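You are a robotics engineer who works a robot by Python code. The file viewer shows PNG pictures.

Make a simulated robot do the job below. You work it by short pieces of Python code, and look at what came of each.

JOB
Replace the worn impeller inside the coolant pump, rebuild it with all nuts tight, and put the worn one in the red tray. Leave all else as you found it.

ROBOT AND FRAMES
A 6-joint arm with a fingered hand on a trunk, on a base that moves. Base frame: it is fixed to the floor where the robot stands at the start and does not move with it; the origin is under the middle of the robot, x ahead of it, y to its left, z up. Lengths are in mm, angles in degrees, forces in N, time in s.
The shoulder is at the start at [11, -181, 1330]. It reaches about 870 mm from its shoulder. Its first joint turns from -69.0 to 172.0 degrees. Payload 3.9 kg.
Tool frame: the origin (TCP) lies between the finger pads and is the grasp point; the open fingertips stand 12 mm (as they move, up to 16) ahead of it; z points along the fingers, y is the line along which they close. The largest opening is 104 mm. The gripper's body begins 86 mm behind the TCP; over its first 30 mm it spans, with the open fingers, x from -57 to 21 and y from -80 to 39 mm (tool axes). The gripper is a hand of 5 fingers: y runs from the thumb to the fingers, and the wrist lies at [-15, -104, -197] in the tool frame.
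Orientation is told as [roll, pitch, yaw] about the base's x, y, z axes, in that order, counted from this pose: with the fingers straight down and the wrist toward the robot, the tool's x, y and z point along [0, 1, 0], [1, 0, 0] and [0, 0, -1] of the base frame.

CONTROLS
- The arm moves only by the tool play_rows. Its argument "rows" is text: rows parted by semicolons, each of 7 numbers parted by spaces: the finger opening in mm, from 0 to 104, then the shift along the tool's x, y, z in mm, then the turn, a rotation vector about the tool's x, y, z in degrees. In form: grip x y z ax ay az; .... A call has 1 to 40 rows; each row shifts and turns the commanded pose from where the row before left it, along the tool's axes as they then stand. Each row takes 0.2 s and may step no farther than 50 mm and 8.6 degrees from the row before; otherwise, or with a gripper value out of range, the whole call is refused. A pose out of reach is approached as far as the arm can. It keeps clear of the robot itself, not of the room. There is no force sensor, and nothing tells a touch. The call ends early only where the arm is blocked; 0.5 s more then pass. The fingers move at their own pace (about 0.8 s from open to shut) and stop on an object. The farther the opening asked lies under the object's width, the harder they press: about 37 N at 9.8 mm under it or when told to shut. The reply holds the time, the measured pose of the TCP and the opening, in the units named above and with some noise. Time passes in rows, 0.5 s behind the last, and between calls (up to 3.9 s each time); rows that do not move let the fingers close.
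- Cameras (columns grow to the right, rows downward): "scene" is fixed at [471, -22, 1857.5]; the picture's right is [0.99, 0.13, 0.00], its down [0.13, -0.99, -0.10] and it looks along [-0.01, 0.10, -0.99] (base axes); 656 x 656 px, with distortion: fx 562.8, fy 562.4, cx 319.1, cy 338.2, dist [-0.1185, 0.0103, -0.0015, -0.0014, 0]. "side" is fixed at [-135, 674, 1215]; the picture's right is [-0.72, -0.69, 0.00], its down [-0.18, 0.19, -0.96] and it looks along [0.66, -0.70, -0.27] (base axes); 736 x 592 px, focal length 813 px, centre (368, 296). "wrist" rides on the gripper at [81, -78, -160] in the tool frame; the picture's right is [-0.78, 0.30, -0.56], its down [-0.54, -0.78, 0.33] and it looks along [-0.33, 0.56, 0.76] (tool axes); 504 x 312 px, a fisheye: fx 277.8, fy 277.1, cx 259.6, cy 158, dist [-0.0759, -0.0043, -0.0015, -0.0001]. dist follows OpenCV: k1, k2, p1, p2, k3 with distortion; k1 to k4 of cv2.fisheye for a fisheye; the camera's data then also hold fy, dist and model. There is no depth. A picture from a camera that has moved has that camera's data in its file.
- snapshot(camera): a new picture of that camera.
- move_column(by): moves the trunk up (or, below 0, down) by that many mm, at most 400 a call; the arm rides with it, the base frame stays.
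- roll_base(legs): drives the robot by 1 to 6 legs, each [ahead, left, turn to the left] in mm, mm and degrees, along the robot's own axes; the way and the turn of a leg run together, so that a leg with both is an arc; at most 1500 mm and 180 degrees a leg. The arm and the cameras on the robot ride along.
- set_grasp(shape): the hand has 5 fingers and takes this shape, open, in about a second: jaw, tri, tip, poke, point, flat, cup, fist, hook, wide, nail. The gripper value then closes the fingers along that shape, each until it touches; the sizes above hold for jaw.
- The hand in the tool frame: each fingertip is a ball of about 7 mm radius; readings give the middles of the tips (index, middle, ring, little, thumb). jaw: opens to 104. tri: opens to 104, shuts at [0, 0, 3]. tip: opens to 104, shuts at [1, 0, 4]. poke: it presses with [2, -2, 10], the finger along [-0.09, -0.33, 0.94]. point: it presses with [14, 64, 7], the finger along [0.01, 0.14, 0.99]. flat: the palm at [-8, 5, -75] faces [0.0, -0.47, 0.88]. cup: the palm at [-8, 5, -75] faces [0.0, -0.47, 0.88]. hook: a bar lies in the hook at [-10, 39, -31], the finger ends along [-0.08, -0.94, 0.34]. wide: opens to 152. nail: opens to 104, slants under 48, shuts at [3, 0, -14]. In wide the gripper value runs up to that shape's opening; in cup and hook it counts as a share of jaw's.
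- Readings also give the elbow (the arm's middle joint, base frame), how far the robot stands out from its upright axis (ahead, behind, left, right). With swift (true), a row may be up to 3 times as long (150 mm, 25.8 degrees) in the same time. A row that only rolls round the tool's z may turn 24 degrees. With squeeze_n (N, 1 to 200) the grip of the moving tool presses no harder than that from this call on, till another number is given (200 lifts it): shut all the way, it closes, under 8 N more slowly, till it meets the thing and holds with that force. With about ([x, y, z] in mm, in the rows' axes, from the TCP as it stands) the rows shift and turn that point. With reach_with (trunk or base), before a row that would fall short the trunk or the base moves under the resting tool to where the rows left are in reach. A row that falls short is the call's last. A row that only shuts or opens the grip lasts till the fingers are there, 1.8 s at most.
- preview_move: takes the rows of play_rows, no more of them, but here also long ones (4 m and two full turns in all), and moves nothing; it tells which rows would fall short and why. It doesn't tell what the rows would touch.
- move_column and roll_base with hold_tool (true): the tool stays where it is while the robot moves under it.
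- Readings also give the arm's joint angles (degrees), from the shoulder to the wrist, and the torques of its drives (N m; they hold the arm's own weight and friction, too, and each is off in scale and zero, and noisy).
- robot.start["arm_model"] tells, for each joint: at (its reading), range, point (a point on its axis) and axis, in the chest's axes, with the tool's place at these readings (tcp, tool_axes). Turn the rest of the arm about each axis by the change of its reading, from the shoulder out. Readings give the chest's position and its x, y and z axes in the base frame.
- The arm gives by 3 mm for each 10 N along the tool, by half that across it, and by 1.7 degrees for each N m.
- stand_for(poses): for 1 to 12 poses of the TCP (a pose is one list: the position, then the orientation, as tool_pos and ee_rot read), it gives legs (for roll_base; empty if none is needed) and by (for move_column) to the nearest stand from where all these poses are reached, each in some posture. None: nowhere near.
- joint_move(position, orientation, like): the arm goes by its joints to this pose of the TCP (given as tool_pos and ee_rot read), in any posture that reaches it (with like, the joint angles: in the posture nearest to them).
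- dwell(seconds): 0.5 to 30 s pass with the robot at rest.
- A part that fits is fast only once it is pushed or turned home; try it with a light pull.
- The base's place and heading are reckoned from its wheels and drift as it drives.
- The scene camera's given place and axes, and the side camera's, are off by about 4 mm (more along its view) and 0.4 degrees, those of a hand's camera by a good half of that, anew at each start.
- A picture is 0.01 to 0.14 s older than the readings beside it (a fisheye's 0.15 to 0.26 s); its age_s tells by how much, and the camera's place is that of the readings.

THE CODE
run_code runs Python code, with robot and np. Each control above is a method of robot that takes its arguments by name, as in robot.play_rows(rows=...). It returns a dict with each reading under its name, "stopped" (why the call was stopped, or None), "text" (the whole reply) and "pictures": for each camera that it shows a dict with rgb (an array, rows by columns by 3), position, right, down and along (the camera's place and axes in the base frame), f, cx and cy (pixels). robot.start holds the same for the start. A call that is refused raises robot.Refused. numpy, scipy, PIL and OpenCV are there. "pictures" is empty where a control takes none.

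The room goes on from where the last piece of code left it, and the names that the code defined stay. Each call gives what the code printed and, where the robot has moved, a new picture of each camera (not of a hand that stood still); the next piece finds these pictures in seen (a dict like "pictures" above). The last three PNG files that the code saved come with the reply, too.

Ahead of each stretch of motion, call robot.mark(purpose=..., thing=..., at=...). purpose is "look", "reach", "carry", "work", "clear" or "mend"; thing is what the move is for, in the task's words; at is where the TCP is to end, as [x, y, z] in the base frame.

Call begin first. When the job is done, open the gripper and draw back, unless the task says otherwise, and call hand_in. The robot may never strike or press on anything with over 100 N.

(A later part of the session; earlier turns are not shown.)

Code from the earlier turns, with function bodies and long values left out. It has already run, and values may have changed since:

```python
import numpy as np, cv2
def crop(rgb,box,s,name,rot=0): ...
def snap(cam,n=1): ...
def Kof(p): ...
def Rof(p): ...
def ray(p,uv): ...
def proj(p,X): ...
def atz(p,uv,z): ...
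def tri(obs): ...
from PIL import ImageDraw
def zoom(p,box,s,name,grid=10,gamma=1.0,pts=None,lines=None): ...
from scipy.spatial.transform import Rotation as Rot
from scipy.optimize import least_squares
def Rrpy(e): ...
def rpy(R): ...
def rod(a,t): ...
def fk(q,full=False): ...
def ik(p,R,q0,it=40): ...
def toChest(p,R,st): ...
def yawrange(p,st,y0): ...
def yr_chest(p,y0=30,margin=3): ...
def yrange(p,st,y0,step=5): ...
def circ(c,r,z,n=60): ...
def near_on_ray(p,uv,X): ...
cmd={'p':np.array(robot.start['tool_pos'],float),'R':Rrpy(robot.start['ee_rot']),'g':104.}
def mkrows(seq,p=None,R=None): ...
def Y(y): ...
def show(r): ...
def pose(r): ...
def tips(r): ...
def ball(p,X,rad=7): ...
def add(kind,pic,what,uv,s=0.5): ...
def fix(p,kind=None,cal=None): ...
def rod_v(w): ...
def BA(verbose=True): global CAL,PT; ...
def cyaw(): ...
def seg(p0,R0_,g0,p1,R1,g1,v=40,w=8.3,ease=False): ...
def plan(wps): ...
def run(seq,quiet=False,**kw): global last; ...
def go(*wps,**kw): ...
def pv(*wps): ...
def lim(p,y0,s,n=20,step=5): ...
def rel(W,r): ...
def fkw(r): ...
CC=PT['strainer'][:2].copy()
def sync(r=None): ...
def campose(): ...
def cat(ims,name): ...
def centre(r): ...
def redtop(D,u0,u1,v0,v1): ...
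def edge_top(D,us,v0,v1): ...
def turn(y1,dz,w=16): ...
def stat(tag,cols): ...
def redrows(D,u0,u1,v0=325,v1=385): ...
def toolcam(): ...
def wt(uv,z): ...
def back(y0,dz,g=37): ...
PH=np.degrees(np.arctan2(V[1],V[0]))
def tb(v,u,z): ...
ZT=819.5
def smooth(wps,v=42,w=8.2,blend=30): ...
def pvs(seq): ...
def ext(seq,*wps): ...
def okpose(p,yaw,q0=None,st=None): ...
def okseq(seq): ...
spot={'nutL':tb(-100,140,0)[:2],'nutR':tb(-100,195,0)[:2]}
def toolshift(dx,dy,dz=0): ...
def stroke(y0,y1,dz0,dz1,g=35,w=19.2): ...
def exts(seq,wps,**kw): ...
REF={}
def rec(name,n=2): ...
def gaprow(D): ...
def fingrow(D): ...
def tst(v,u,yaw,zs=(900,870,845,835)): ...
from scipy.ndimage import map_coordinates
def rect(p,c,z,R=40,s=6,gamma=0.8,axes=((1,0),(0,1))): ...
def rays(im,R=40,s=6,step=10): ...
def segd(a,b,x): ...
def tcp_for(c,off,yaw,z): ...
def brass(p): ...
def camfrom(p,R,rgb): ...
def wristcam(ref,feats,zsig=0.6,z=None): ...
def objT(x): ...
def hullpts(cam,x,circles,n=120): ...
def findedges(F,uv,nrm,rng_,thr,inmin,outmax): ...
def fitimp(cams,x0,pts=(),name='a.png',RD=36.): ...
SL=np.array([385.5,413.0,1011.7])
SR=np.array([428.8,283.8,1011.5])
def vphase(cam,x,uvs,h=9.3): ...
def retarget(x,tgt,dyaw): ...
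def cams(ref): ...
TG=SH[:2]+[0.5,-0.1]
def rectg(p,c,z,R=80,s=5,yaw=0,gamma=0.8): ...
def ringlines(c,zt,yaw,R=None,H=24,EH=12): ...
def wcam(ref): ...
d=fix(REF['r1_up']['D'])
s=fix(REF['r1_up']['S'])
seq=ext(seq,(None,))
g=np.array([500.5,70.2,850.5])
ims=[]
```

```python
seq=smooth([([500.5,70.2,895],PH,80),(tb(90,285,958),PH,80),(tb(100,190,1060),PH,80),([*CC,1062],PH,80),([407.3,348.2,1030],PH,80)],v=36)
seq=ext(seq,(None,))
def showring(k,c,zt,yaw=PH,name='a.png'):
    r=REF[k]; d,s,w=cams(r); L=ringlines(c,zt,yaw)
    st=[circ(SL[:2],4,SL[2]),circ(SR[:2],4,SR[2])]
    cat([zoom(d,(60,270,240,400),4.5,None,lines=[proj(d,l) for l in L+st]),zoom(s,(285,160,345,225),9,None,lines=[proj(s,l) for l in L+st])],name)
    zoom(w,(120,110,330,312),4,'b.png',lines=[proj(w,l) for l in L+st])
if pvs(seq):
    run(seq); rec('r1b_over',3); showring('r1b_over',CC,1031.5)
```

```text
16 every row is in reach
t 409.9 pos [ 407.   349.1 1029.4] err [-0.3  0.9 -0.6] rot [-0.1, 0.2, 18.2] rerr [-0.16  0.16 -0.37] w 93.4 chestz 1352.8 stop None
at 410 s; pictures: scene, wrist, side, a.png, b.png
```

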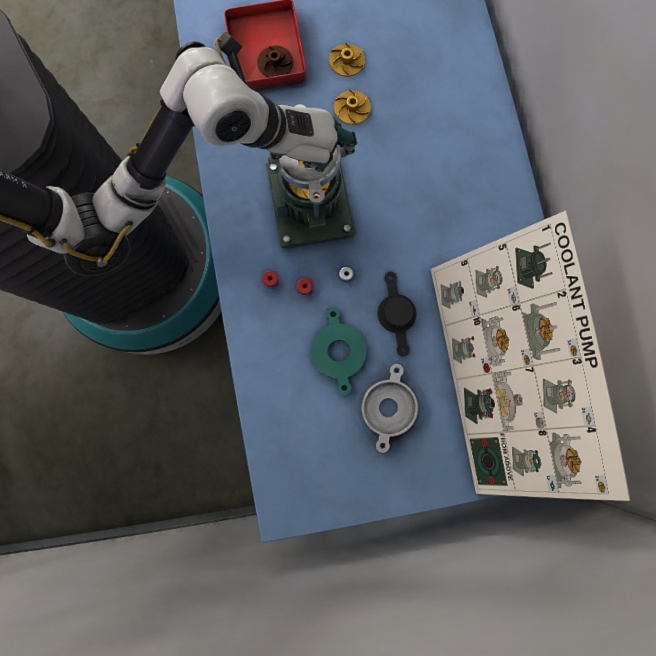

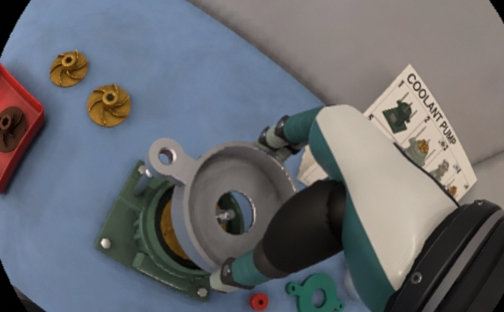

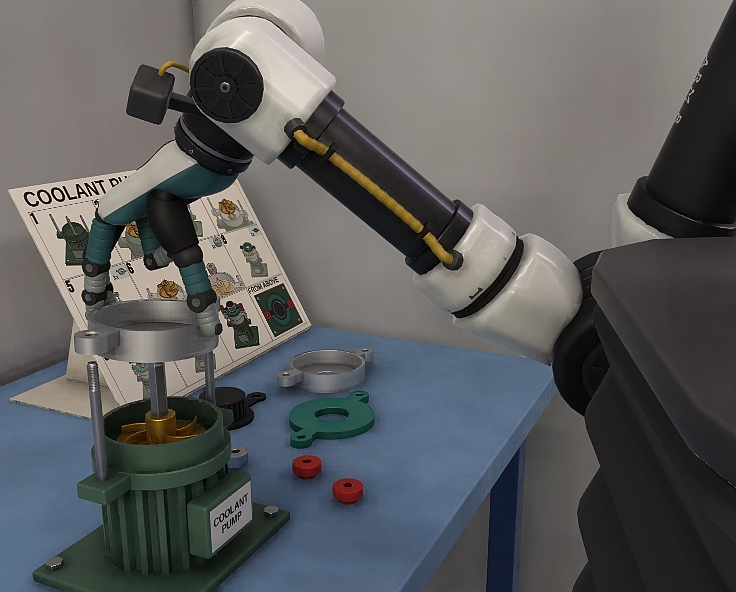

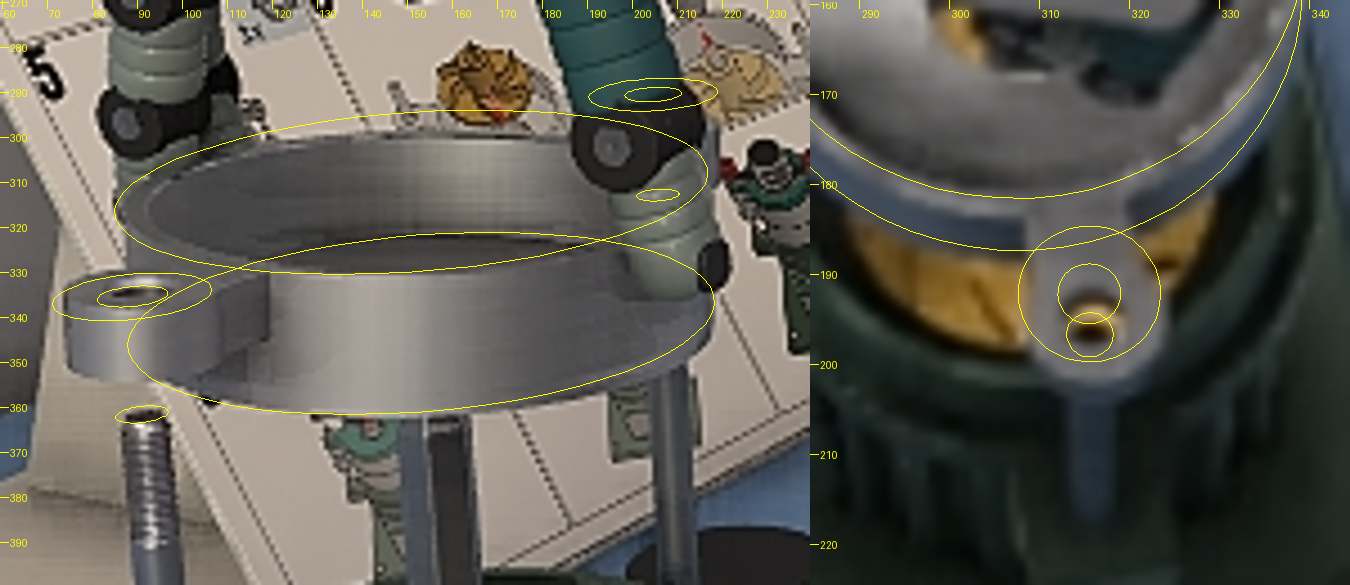

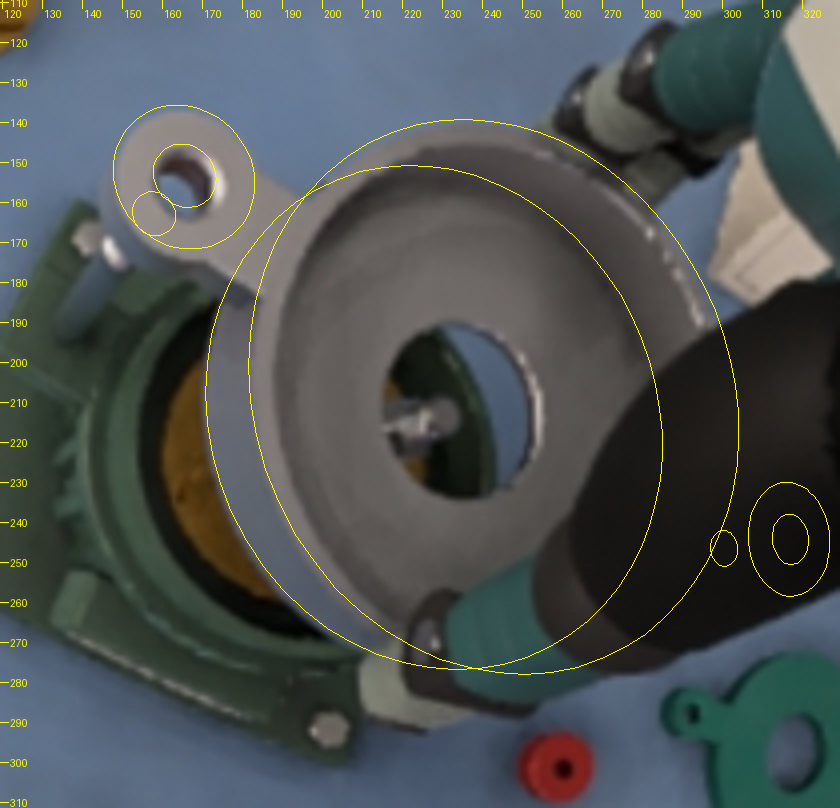

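```python
from scipy.ndimage import gaussian_filter
def poseT(x): return np.array(x[:3]),Rot.from_rotvec(np.radians([0,0,PH+x[5]])).as_matrix()@rod_v(np.radians([x[3],x[4],0]))
def arc(c,r,z,a0,a1,n):
    t=np.radians(np.linspace(a0,a1,n)); return np.c_[c[0]+r*np.cos(t),c[1]+r*np.sin(t),np.full(n,z)], np.c_[-np.sin(t),np.cos(t),np.zeros(n)]
def gradedge(rgb,uv,n,rg):
    s=np.arange(-rg-1,rg+1.01,0.25); P=uv[:,None,:]+s[None,:,None]*n[:,None,:]; t=np.c_[-n[:,1],n[:,0]]
    im=np.log(rgb.astype(float)+20); im=gaussian_filter(im,(0.5,0.5,0))
    v=sum(np.stack([map_coordinates(im[...,k],[P[...,1]+o*t[:,None,1],P[...,0]+o*t[:,None,0]],order=3) for k in range(3)],-1) for o in(-.7,0,.7))/3
    g=np.linalg.norm(v[:,4:]-v[:,:-4],axis=2); sm=s[2:-2]
    i=np.argmax(g*np.exp(-0.5*(sm/(1.2*rg))**2),1); i=np.clip(i,1,len(sm)-2); r=np.arange(len(i))
    for _ in range(3): i=np.clip(i+np.sign(g[r,i+1]-g[r,i-1]).astype(int)*((g[r,i+1]>g[r,i])|(g[r,i-1]>g[r,i])),1,len(sm)-2)
    den=g[r,i-1]-2*g[r,i]+g[r,i+1]; d=sm[i]+0.25*np.clip(0.5*(g[r,i-1]-g[r,i+1])/np.where(den<-1e-9,den,-1),-1,1)
    return d,(g[r,i]>0.05)&(np.abs(d)<rg)
RG=dict(Ro=49.5,Ri=46.,Rh=16.5,zf=-21.,Re=11.3,rh=5.3,E=68.1,H=24.,EH=12.)
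def ringmodel(G):
    E=G['E']
    side=[arc((0,0),G['Ro'],0,-75,0,12),arc((0,0),G['Ro'],-G['H'],110,190,14),arc((0,0),G['Ri'],0,110,165,10),
          arc((0,E),G['Re'],-G['EH'],45,150,10),arc((0,E),G['Re'],0,-10,10,3)]
    # silhouettes of the upright walls
    side+=[(np.array([[G['Re']*np.cos(np.radians(26)),E+G['Re']*np.sin(np.radians(26)),z] for z in np.linspace(-2,-G['EH']+2,5)]),np.tile([0,0,1.],(5,1))),
           (np.array([[G['Re']*np.cos(np.radians(217)),-E+G['Re']*np.sin(np.radians(217)),z] for z in np.linspace(-2,-G['EH']+2,4)]),np.tile([0,0,1.],(4,1)))]
    scene=[arc((0,-E),G['Re'],0,150,390,16),arc((0,0),G['Ro'],0,205,250,8),arc((0,0),G['Ro'],0,290,335,8),arc((0,-E),G['rh'],0,20,160,5)]
    wrist=[arc((0,E),G['Re'],0,-50,60,10),arc((0,E),G['rh'],0,20,200,10),arc((0,0),G['Ro'],0,15,68,10),arc((0,0),G['Ro'],0,-50,-22,5),arc((0,0),G['Rh'],G['zf'],0,200,14),arc((0,0),G['Ro'],-G['H'],105,160,10)]
    return [(np.vstack([a[0] for a in m]),np.vstack([a[1] for a in m])) for m in (side,scene,wrist)]
def fitobj(cs,M,x0,name='a.png',rgs=(4,3,2,1.5),wts=(1,1,0.6),quiet=False):
    x=np.array(x0,float)
    for rg in rgs:
        data=[]; c0,R=poseT(x)
        for c,(L,T),w in zip(cs,M,wts):
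            if len(L)==0: continue
            uv=proj(c,c0+L@R.T); t=proj(c,c0+(L+0.2*T)@R.T)-uv; t/=np.linalg.norm(t,axis=1)[:,None]; n=np.c_[t[:,1],-t[:,0]]
            d,ok=gradedge(c['rgb'],uv,n,rg); data.append((c,L[ok],uv[ok]+d[ok,None]*n[ok],n[ok],w))
        def res(y):
            c0,R=poseT(y); return np.concatenate([w*((proj(c,c0+L@R.T).reshape(-1,2)-e)*n).sum(1)/0.5 for c,L,e,n,w in data if len(L)])
        s=least_squares(res,x,loss='soft_l1'); x=s.x
    c0,R=poseT(x)
    if not quiet: print('fit',np.round(x,2),'n',[len(d[1]) for d in data],'rms',round(np.sqrt((s.fun**2).mean()),2),'sd',np.round(np.sqrt(np.diag(np.linalg.inv(s.jac.T@s.jac))),2))
    if name:
        ims=[]
        for (c,L,e,n,w) in data:
            uv=proj(c,c0+L@R.T); lo=(uv.min(0)-8).astype(int); hi=(uv.max(0)+8).astype(int); sc=560/max(hi-lo)
            im=zoom(c,(*lo,*hi),sc,None,grid=0,pts=e,gamma=0.8); dr=ImageDraw.Draw(im)
            for u,v in (uv-lo+.5)*sc: dr.ellipse([u-1,v-1,u+1,v+1],fill='red')
            ims.append(im)
        cat(ims,name)
    return x
def ears(x,z=-12,E=68.15):
    c0,R=poseT(x); a=np.radians(PH); B=np.array([[np.cos(a),np.sin(a),0],[np.sin(a),-np.cos(a),0],[0,0,1]])
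    o=[B@(c0+R@[0,k*E,z]-S_) for k,S_ in((1,SL),(-1,SR))]; print('ear-stud (V,U,z): L',np.round(o[0],2),'R',np.round(o[1],2)); return o
x=fitobj(cams(REF['r1b_over']),ringmodel(RG),[407.3,347,1029,2.7,0,0]); ears(x)
x2=fitobj(cams(REF['r1_40']),ringmodel(RG),[407.3,348,1002,0,0,0],'b.png'); ears(x2)
x3=fitobj(cams(REF['r1_up']),ringmodel(RG),[407.3,348,1031,0,0,0],'c.png'); ears(x3);
```

```text
fit [ 407.21  347.11 1028.84    3.06   -1.25   -0.1 ] n [57, 26, 51] rms 1.2 sd [0.17 0.13 0.12 0.12 0.17 0.13]
ear-stud (V,U,z): L [-0.07  0.68  8.79] R [-0.12  0.52  1.73]
fit [ 406.73  348.45 1002.19   -1.54   -0.28   -0.47] n [53, 26, 55] rms 1.13 sd [0.17 0.13 0.13 0.13 0.16 0.13]
ear-stud (V,U,z): L [  0.19   0.15 -23.33] R [ -0.83   0.13 -19.47]
fit [ 408.24  348.29 1029.8    -0.7     0.2     0.5 ] n [51, 30, 50] rms 1.16 sd [0.16 0.13 0.14 0.15 0.17 0.15]
ear-stud (V,U,z): L [0.3  0.59 5.27] R [1.62 0.61 7.14]
at 410 s; pictures: a.png, b.png, c.png
```

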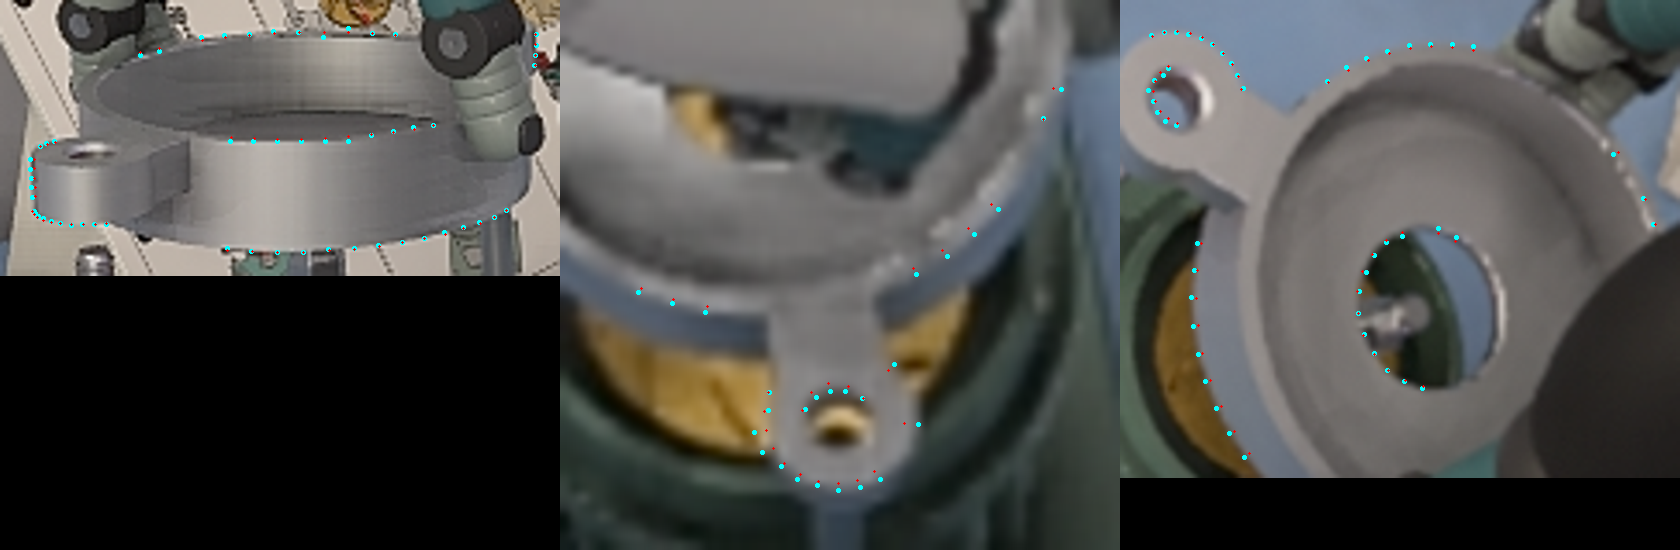

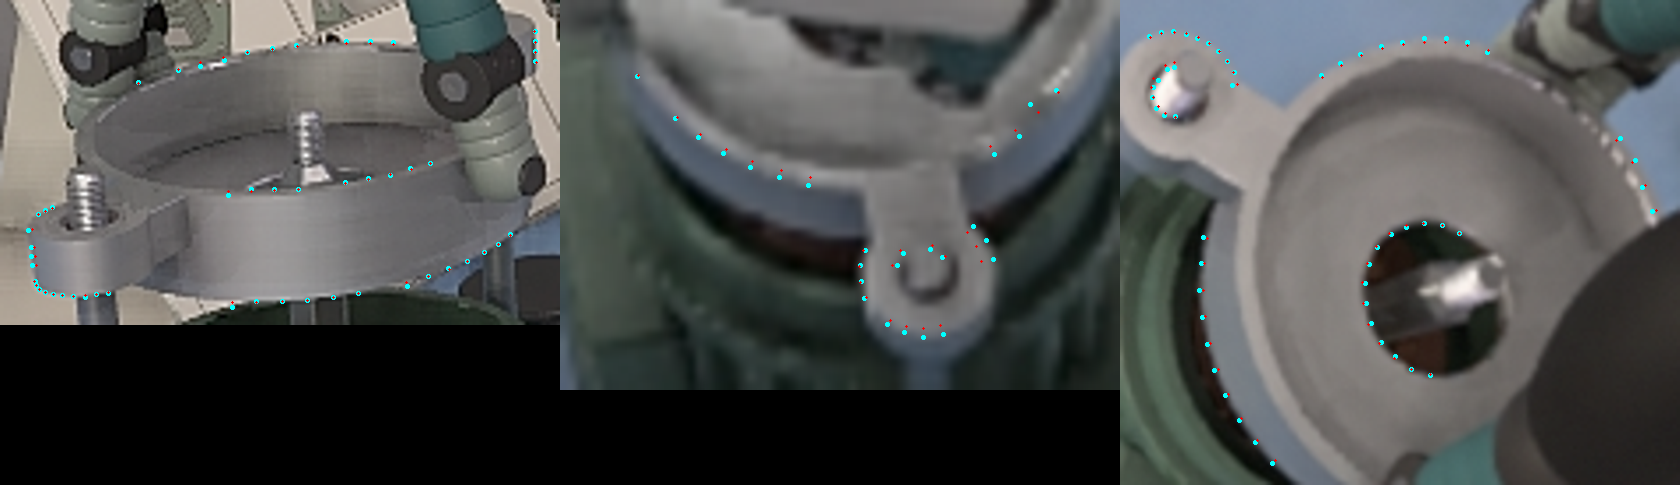

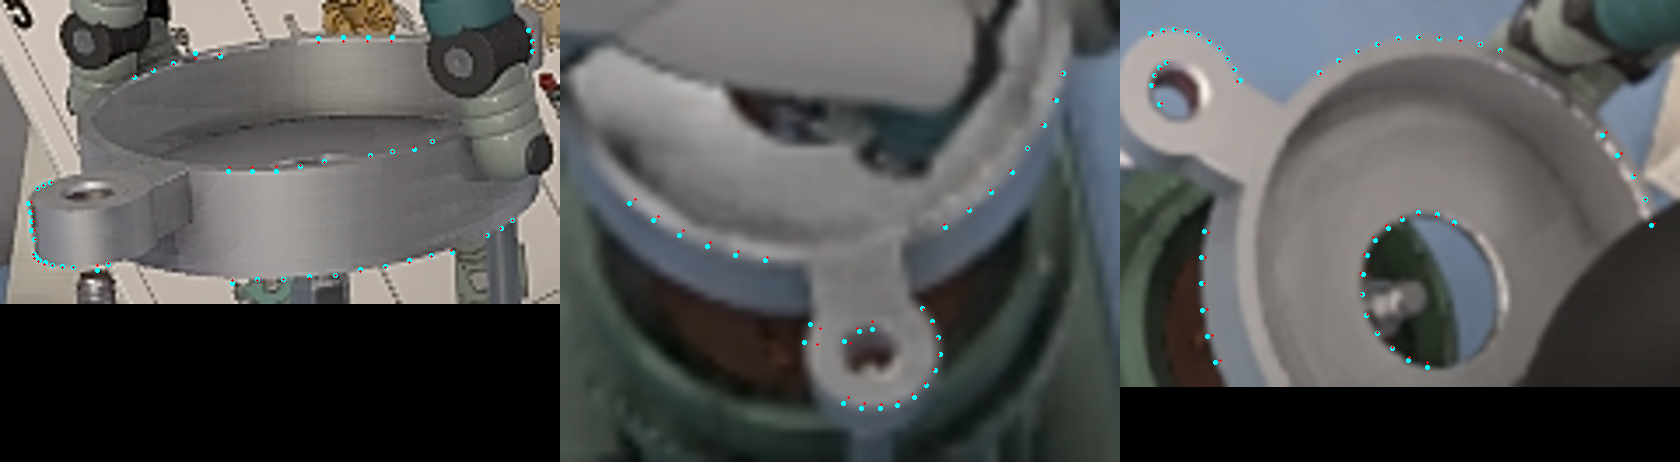

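```python
def retobj(x,tgt,frac=1.0):
    c,Ro=poseT(x); G=Rot.from_rotvec(frac*Rot.from_matrix(rod_v(np.radians([0,0,PH]))@Ro.T).as_rotvec()).as_matrix()
    return np.array(tgt)+G@(cmd['p']-c),G@cmd['R']
RC=np.array([407.1,348.3])
p1,R1=retobj(x,[*RC,1026.5]); print(p1,rpy(R1))
go((p1,R1,None,4,2),(p1-[0,0,11],None,None,3),(None,))
rec('r1b_in',2)
x=fitobj(cams(REF['r1b_in']),ringmodel(RG),[*RC,1015.5,0,0,0]); ears(x);
```

```text
[ 407.2   349.46 1027.59] [-3.05  1.26 18.65]
t 411.5 pos [ 407.4  348.5 1016.8] err [ 0.2  -0.96  0.21] rot [-2.8, 1.3, 18.3] rerr [ 0.23  0.12 -0.35] w 93.3 chestz 1352.8 stop None
fit [ 406.41  348.52 1016.38    0.87    0.69   -0.04] n [52, 20, 50] rms 1.11 sd [0.18 0.13 0.13 0.12 0.16 0.14]
ear-stud (V,U,z): L [-0.81 -0.54 -6.28] R [-0.8  -0.52 -8.15]
at 412 s; pictures: scene, wrist, side, a.png
```

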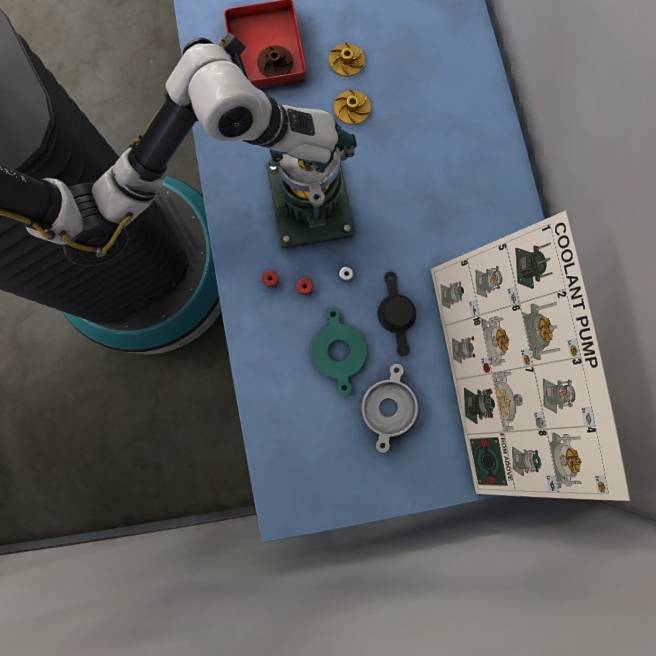

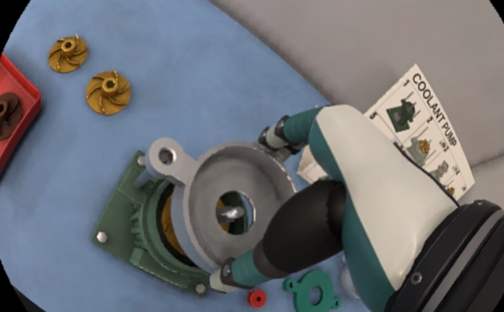

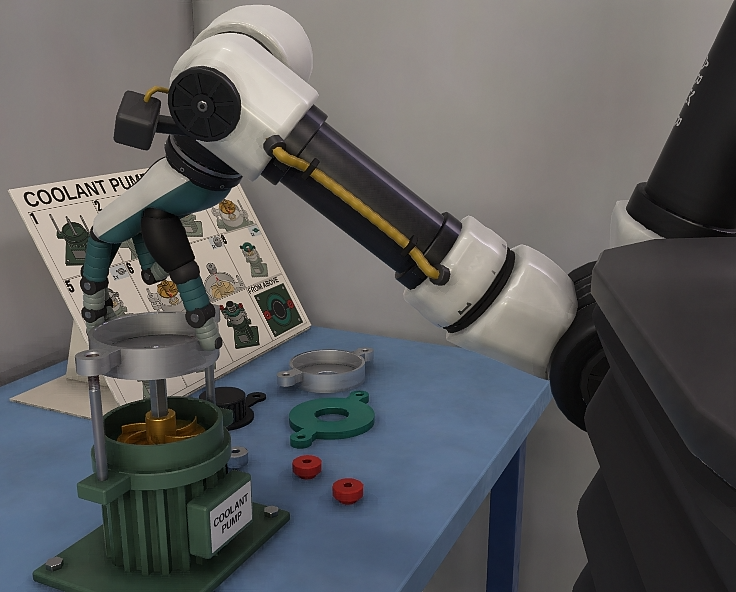

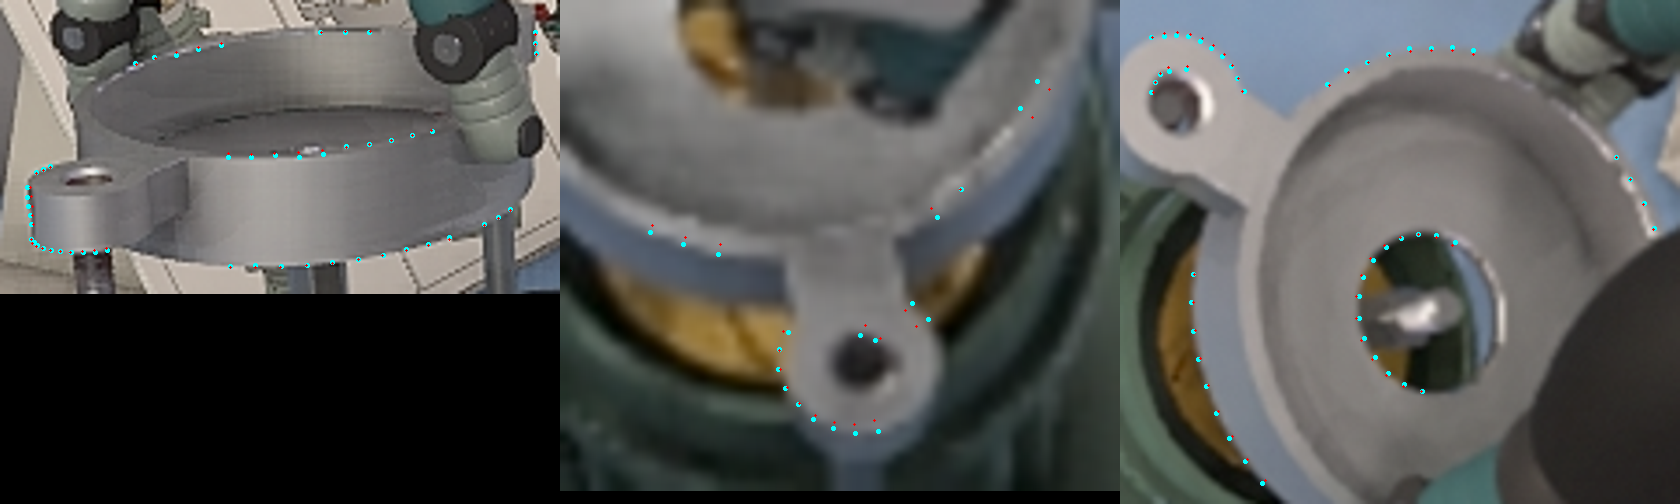

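```python
p=cmd['p']+[0.4,0,0]
go((p-[0,0,48],None,None,8),(p-[0,0,54],None,None,3),(None,))
rec('r1b_seat',2)
x=fitobj(cams(REF['r1b_seat']),ringmodel(RG),[*RC,963.3,0,0,0]); ears(x)
x0=fitobj(cams(REF['r1_grip']),ringmodel(RG),[*RC,963.3,0,0,0],'b.png');
```

```text
t 414.1 pos [408.1 349.1 964.2] err [ 0.5  -0.36  1.61] rot [-2.8, 1.4, 18.3] rerr [ 0.2   0.22 -0.35] w 93.1 chestz 1352.8 stop None
fit [406.69 348.43 962.89   0.51   0.55   0.15] n [53, 31, 51] rms 1.2 sd [0.19 0.14 0.17 0.16 0.18 0.18]
ear-stud (V,U,z): L [ -0.77  -0.3  -60.19] R [ -0.3   -0.27 -61.22]
fit [407.41 348.97 962.8    0.43   0.74  -0.05] n [53, 32, 49] rms 1.1 sd [0.18 0.13 0.16 0.14 0.18 0.17]
at 414 s; pictures: scene, wrist, side, a.png, b.png
```

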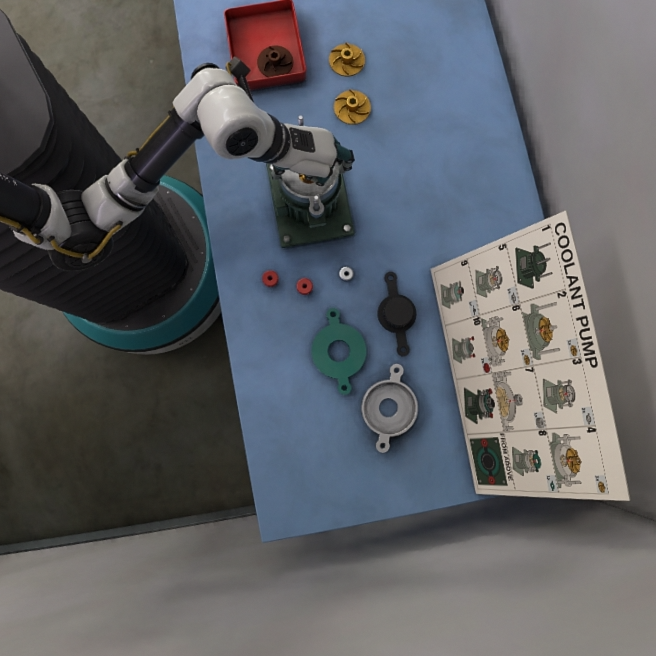

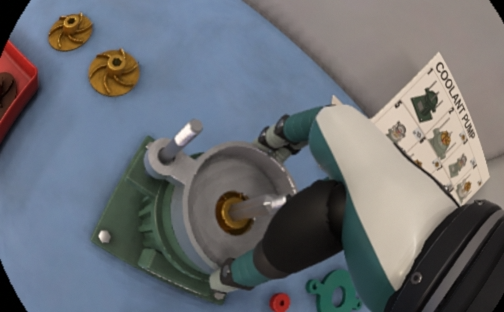

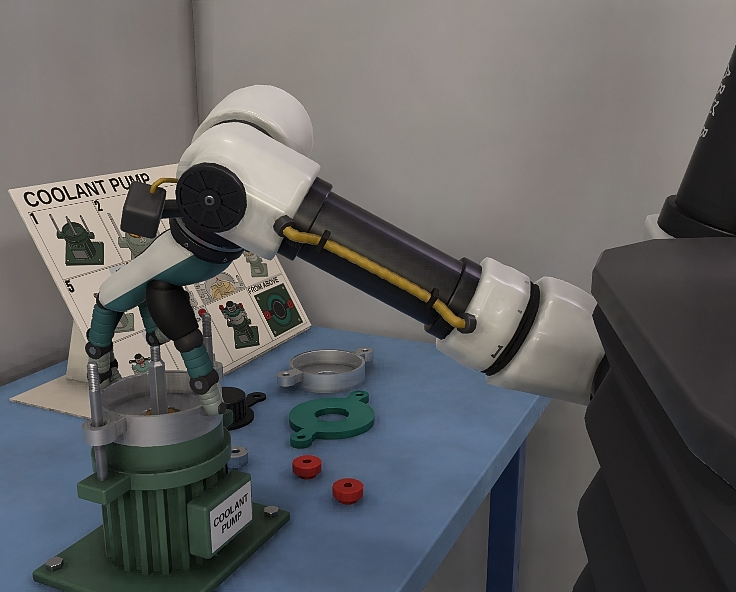

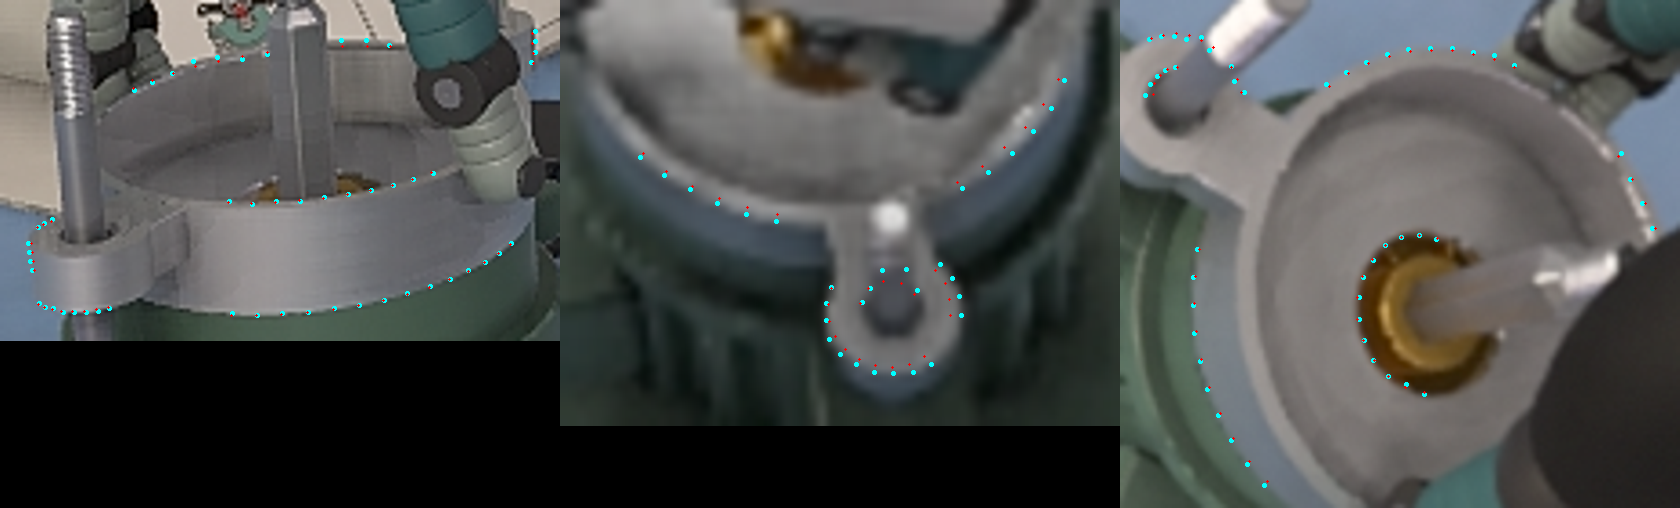

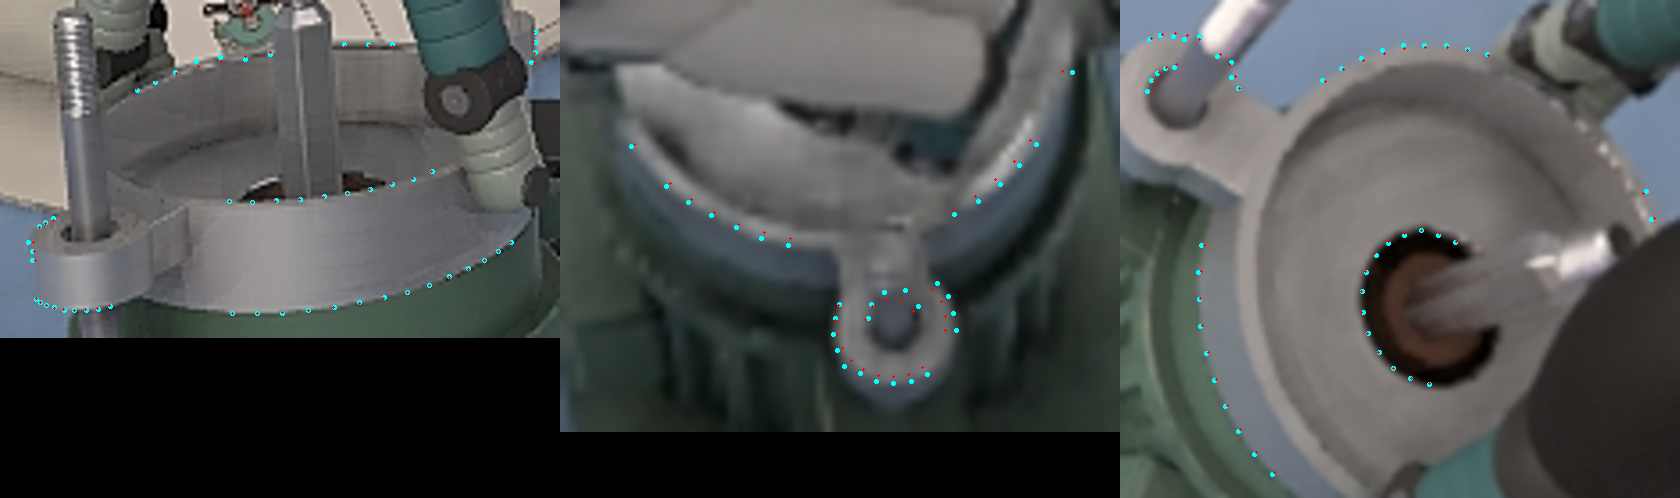

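```python
S=fix(REF['r1b_hover']['S'])
ims=[rays(rect(S,spot[k],ZT+9.3)) for k in ('i2','i3')]+[rays(rect(S,CC,921+9.3))]
cat(ims,'a.png')
robot.mark(purpose='clear',thing='lower ring (ring 1)',at=[*CC,1030])
seq=plan([(None,None,104),(cmd['p']+[0,0,20],None,None,20),([407.3,348.8,1022],PH,None,40)])
run(seq,quiet=True)
robot.mark(purpose='reach',thing='middle impeller',at=[*spot['i2'],842.5])
seq=smooth([([*CC,1050],PH,90),(tb(110,-160,1040),28,50),([*spot['i2'],900],35,38),([*spot['i2'],865.4],35,37)])
seq=ext(seq,(None,))
if pvs(seq):
    run(seq); rec('i2b_hover',2)
    ims=[]
    for k,c,z in (('i2_hover',CC,945),('i2b_hover',spot['i2'],ZT)):
        w=wcam(REF[k]); ims.append(zoom(w,(170,150,310,290),5,None,grid=0,lines=[proj(w,circ(c,36,z)),proj(w,circ(c,11.7,z+24))]))
    cat(ims,'b.png')
```

```text
13 every row is in reach
t 423.6 pos [438.8 649.3 865.6] err [0.82 0.62 0.2 ] rot [0.0, -0.1, 34.9] rerr [ 0.06 -0.08 -0.1 ] w 35.1 chestz 1353.0 stop None
at 424 s; pictures: scene, wrist, side, a.png, b.png
```

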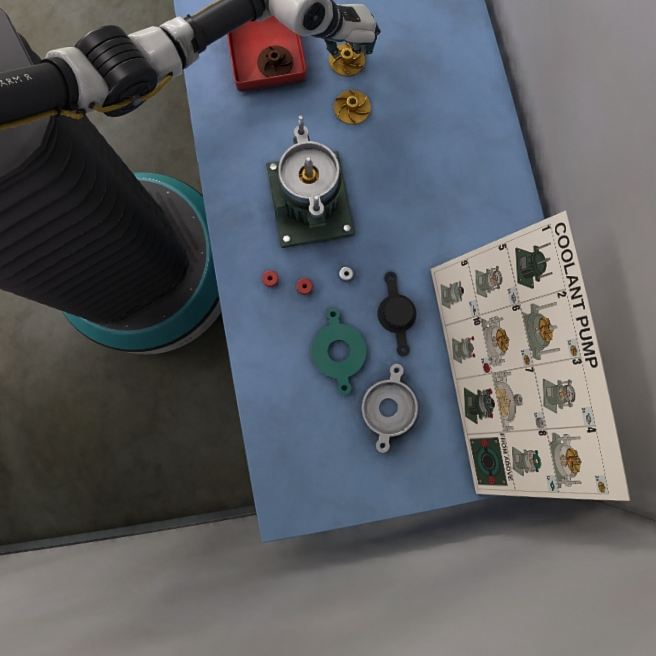

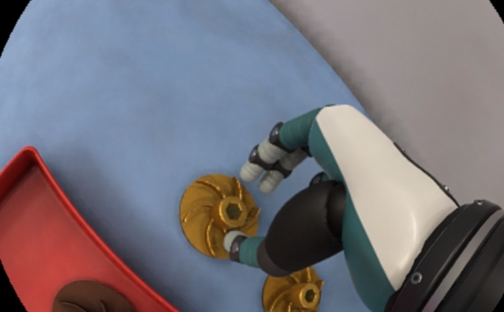

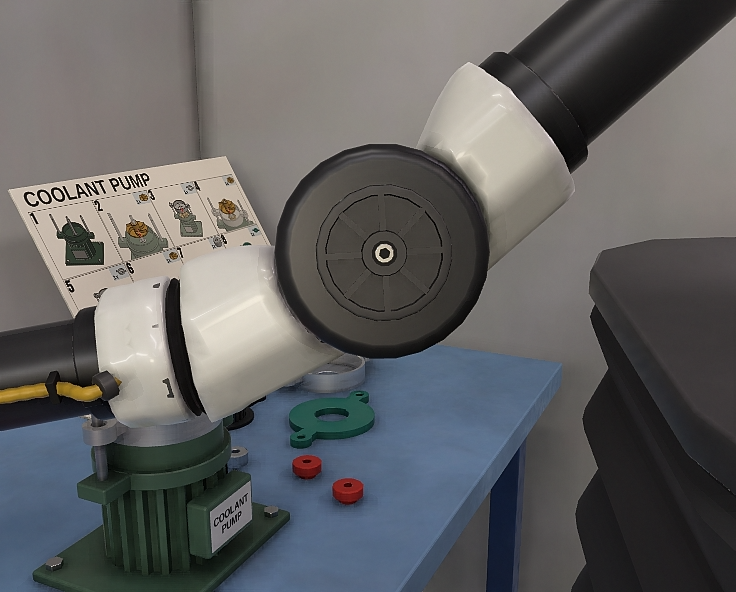

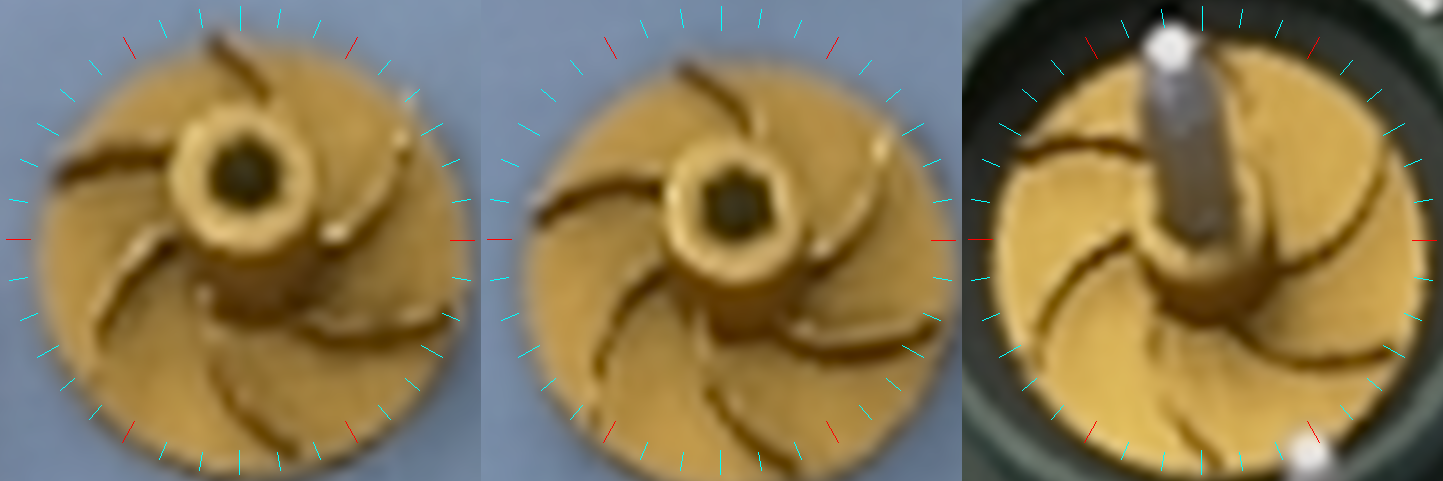

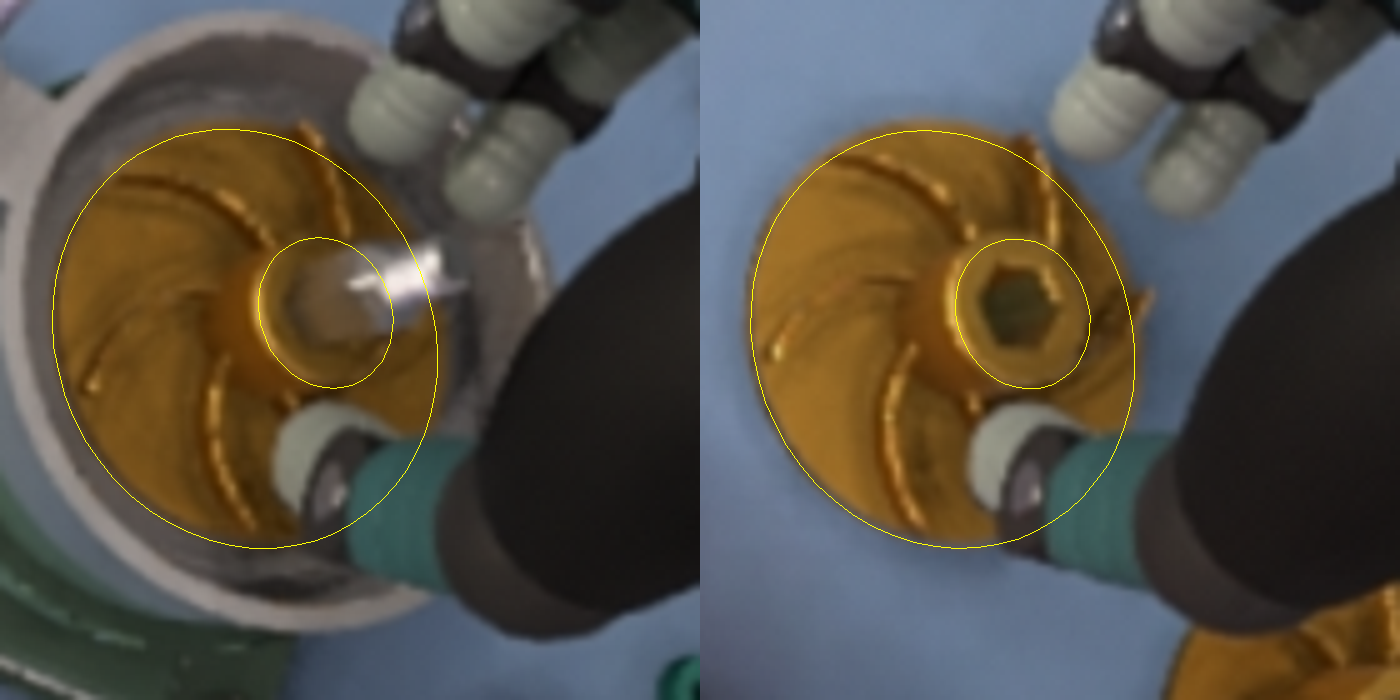

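```python
o=wt((170+(1016-700)/5-.5,150+308/5-.5),865.4-843.5); print(o)
g=toolshift(o[0]*0.8,o[1]*0.8); g[2]=842.6; print(g)
go((g,35,35,12),(None,),(None,None,10),(None,),squeeze_n=12)
rec('i2b_grip',2)
robot.mark(purpose='carry',thing='middle impeller',at=[*CC,968])
go((g+[0,0,8],None,None,8),(g+[0,0,25],None,None,17),(None,))
rec('i2b_lift',2)
ims=[]
for k in ('i2_up','i2b_grip','i2b_lift'):
    w=wcam(REF[k]); p=REF[k]['cmd']['p']; ims.append(zoom(w,(180,140,310,280),4,None,grid=0,lines=[proj(w,circ(p[:2],36,p[2]-23)),proj(w,circ(p[:2],11.7,p[2]+1))]))
cat(ims,'a.png')
```

```text
[ 1.64  0.08 21.9 ]
[437.28 649.79 842.6 ]
t 426.6 pos [439.  649.5 842.1] err [ 1.72 -0.29 -0.5 ] rot [0.0, -0.1, 34.9] rerr [ 0.06 -0.08 -0.1 ] w 19.3 chestz 1352.9 stop None
t 427.5 pos [439.  648.5 868.4] err [ 1.72 -1.29  0.8 ] rot [0.0, -0.1, 34.9] rerr [ 0.06 -0.08 -0.1 ] w 19.3 chestz 1352.9 stop None
at 428 s; pictures: scene, wrist, side, a.png
```

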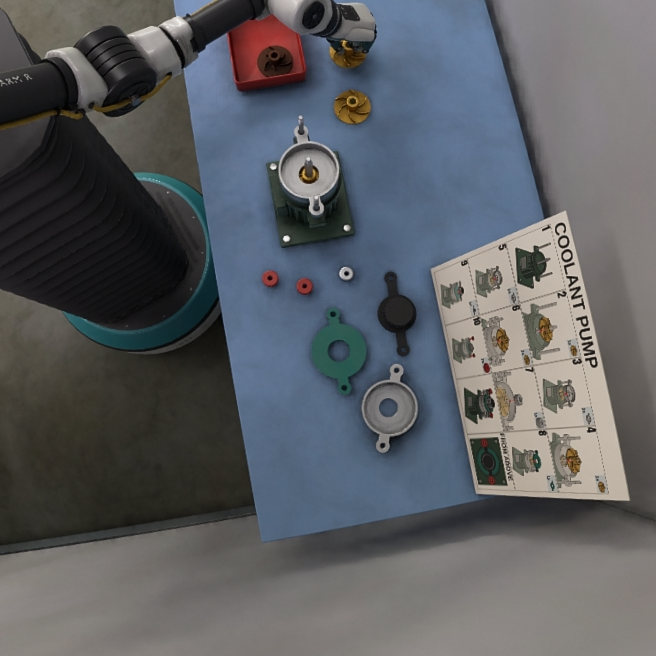

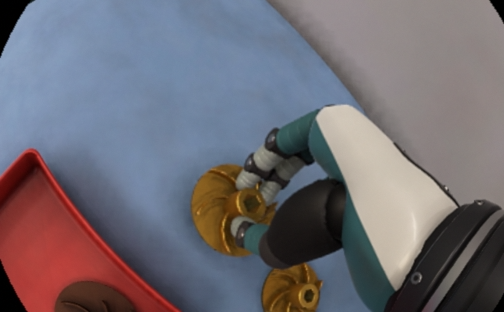

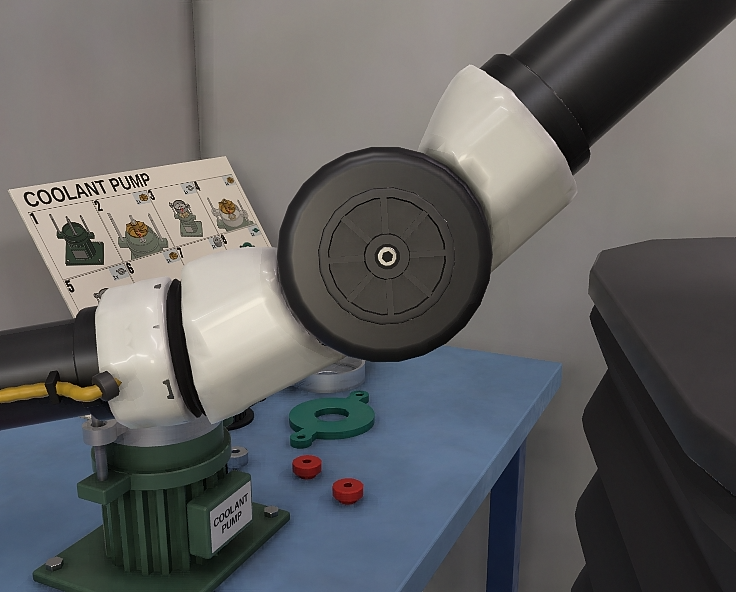

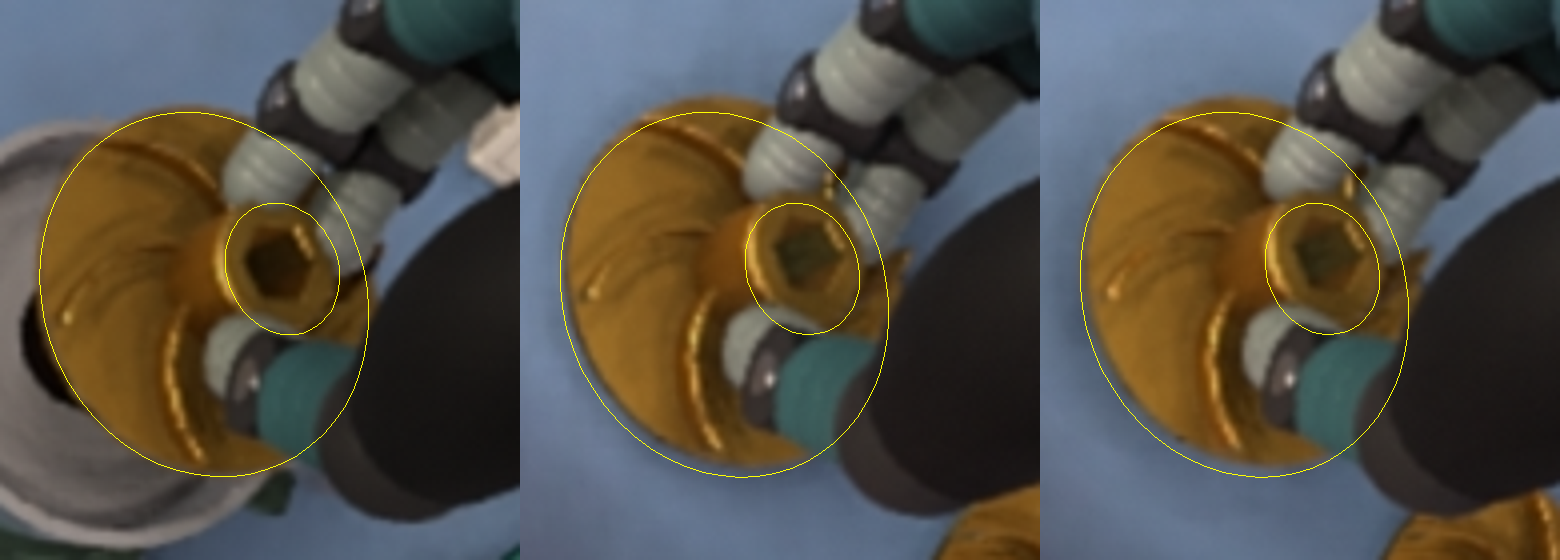

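```python
o=wt((180+(1328-1040)/4-.5,140+253/4-.5),-1); print(o)
h=tcp_for(TG,o[:2],26.5,1033); print(h)
seq=smooth([([*cmd['p'][:2],905],35,10),(tb(110,-160,1048),29,10),([*h[:2],1050],26.5,10),(h,26.5,10)],v=36)
seq=ext(seq,(None,))
if pvs(seq):
    run(seq); rec('i2b_over',3)
    x=fitimp(cams(REF['i2b_over']),[407,348,1010,0,0])
    zoom(fix(REF['i2b_over']['D']),(95,290,215,370),10,'b.png',gamma=0.8)
```

```text
[ 0.33  2.97 -1.  ]
[ 405.14  346.58 1033.  ]
14 every row is in reach
t 431.3 pos [ 402.6  345.6 1033. ] err [-2.54 -0.98  0.  ] rot [-0.2, 0.1, 26.1] rerr [-0.22  0.   -0.4 ] w 17.8 chestz 1351.8 stop None
imp [ 406.15  347.31 1010.66   -0.43   -0.1 ] scale 0.998 n [91, 28, 67] rms 1.23 sd [0.17 0.1  0.13 0.22 0.24]
at 431 s; pictures: scene, wrist, side, a.png, b.png
```

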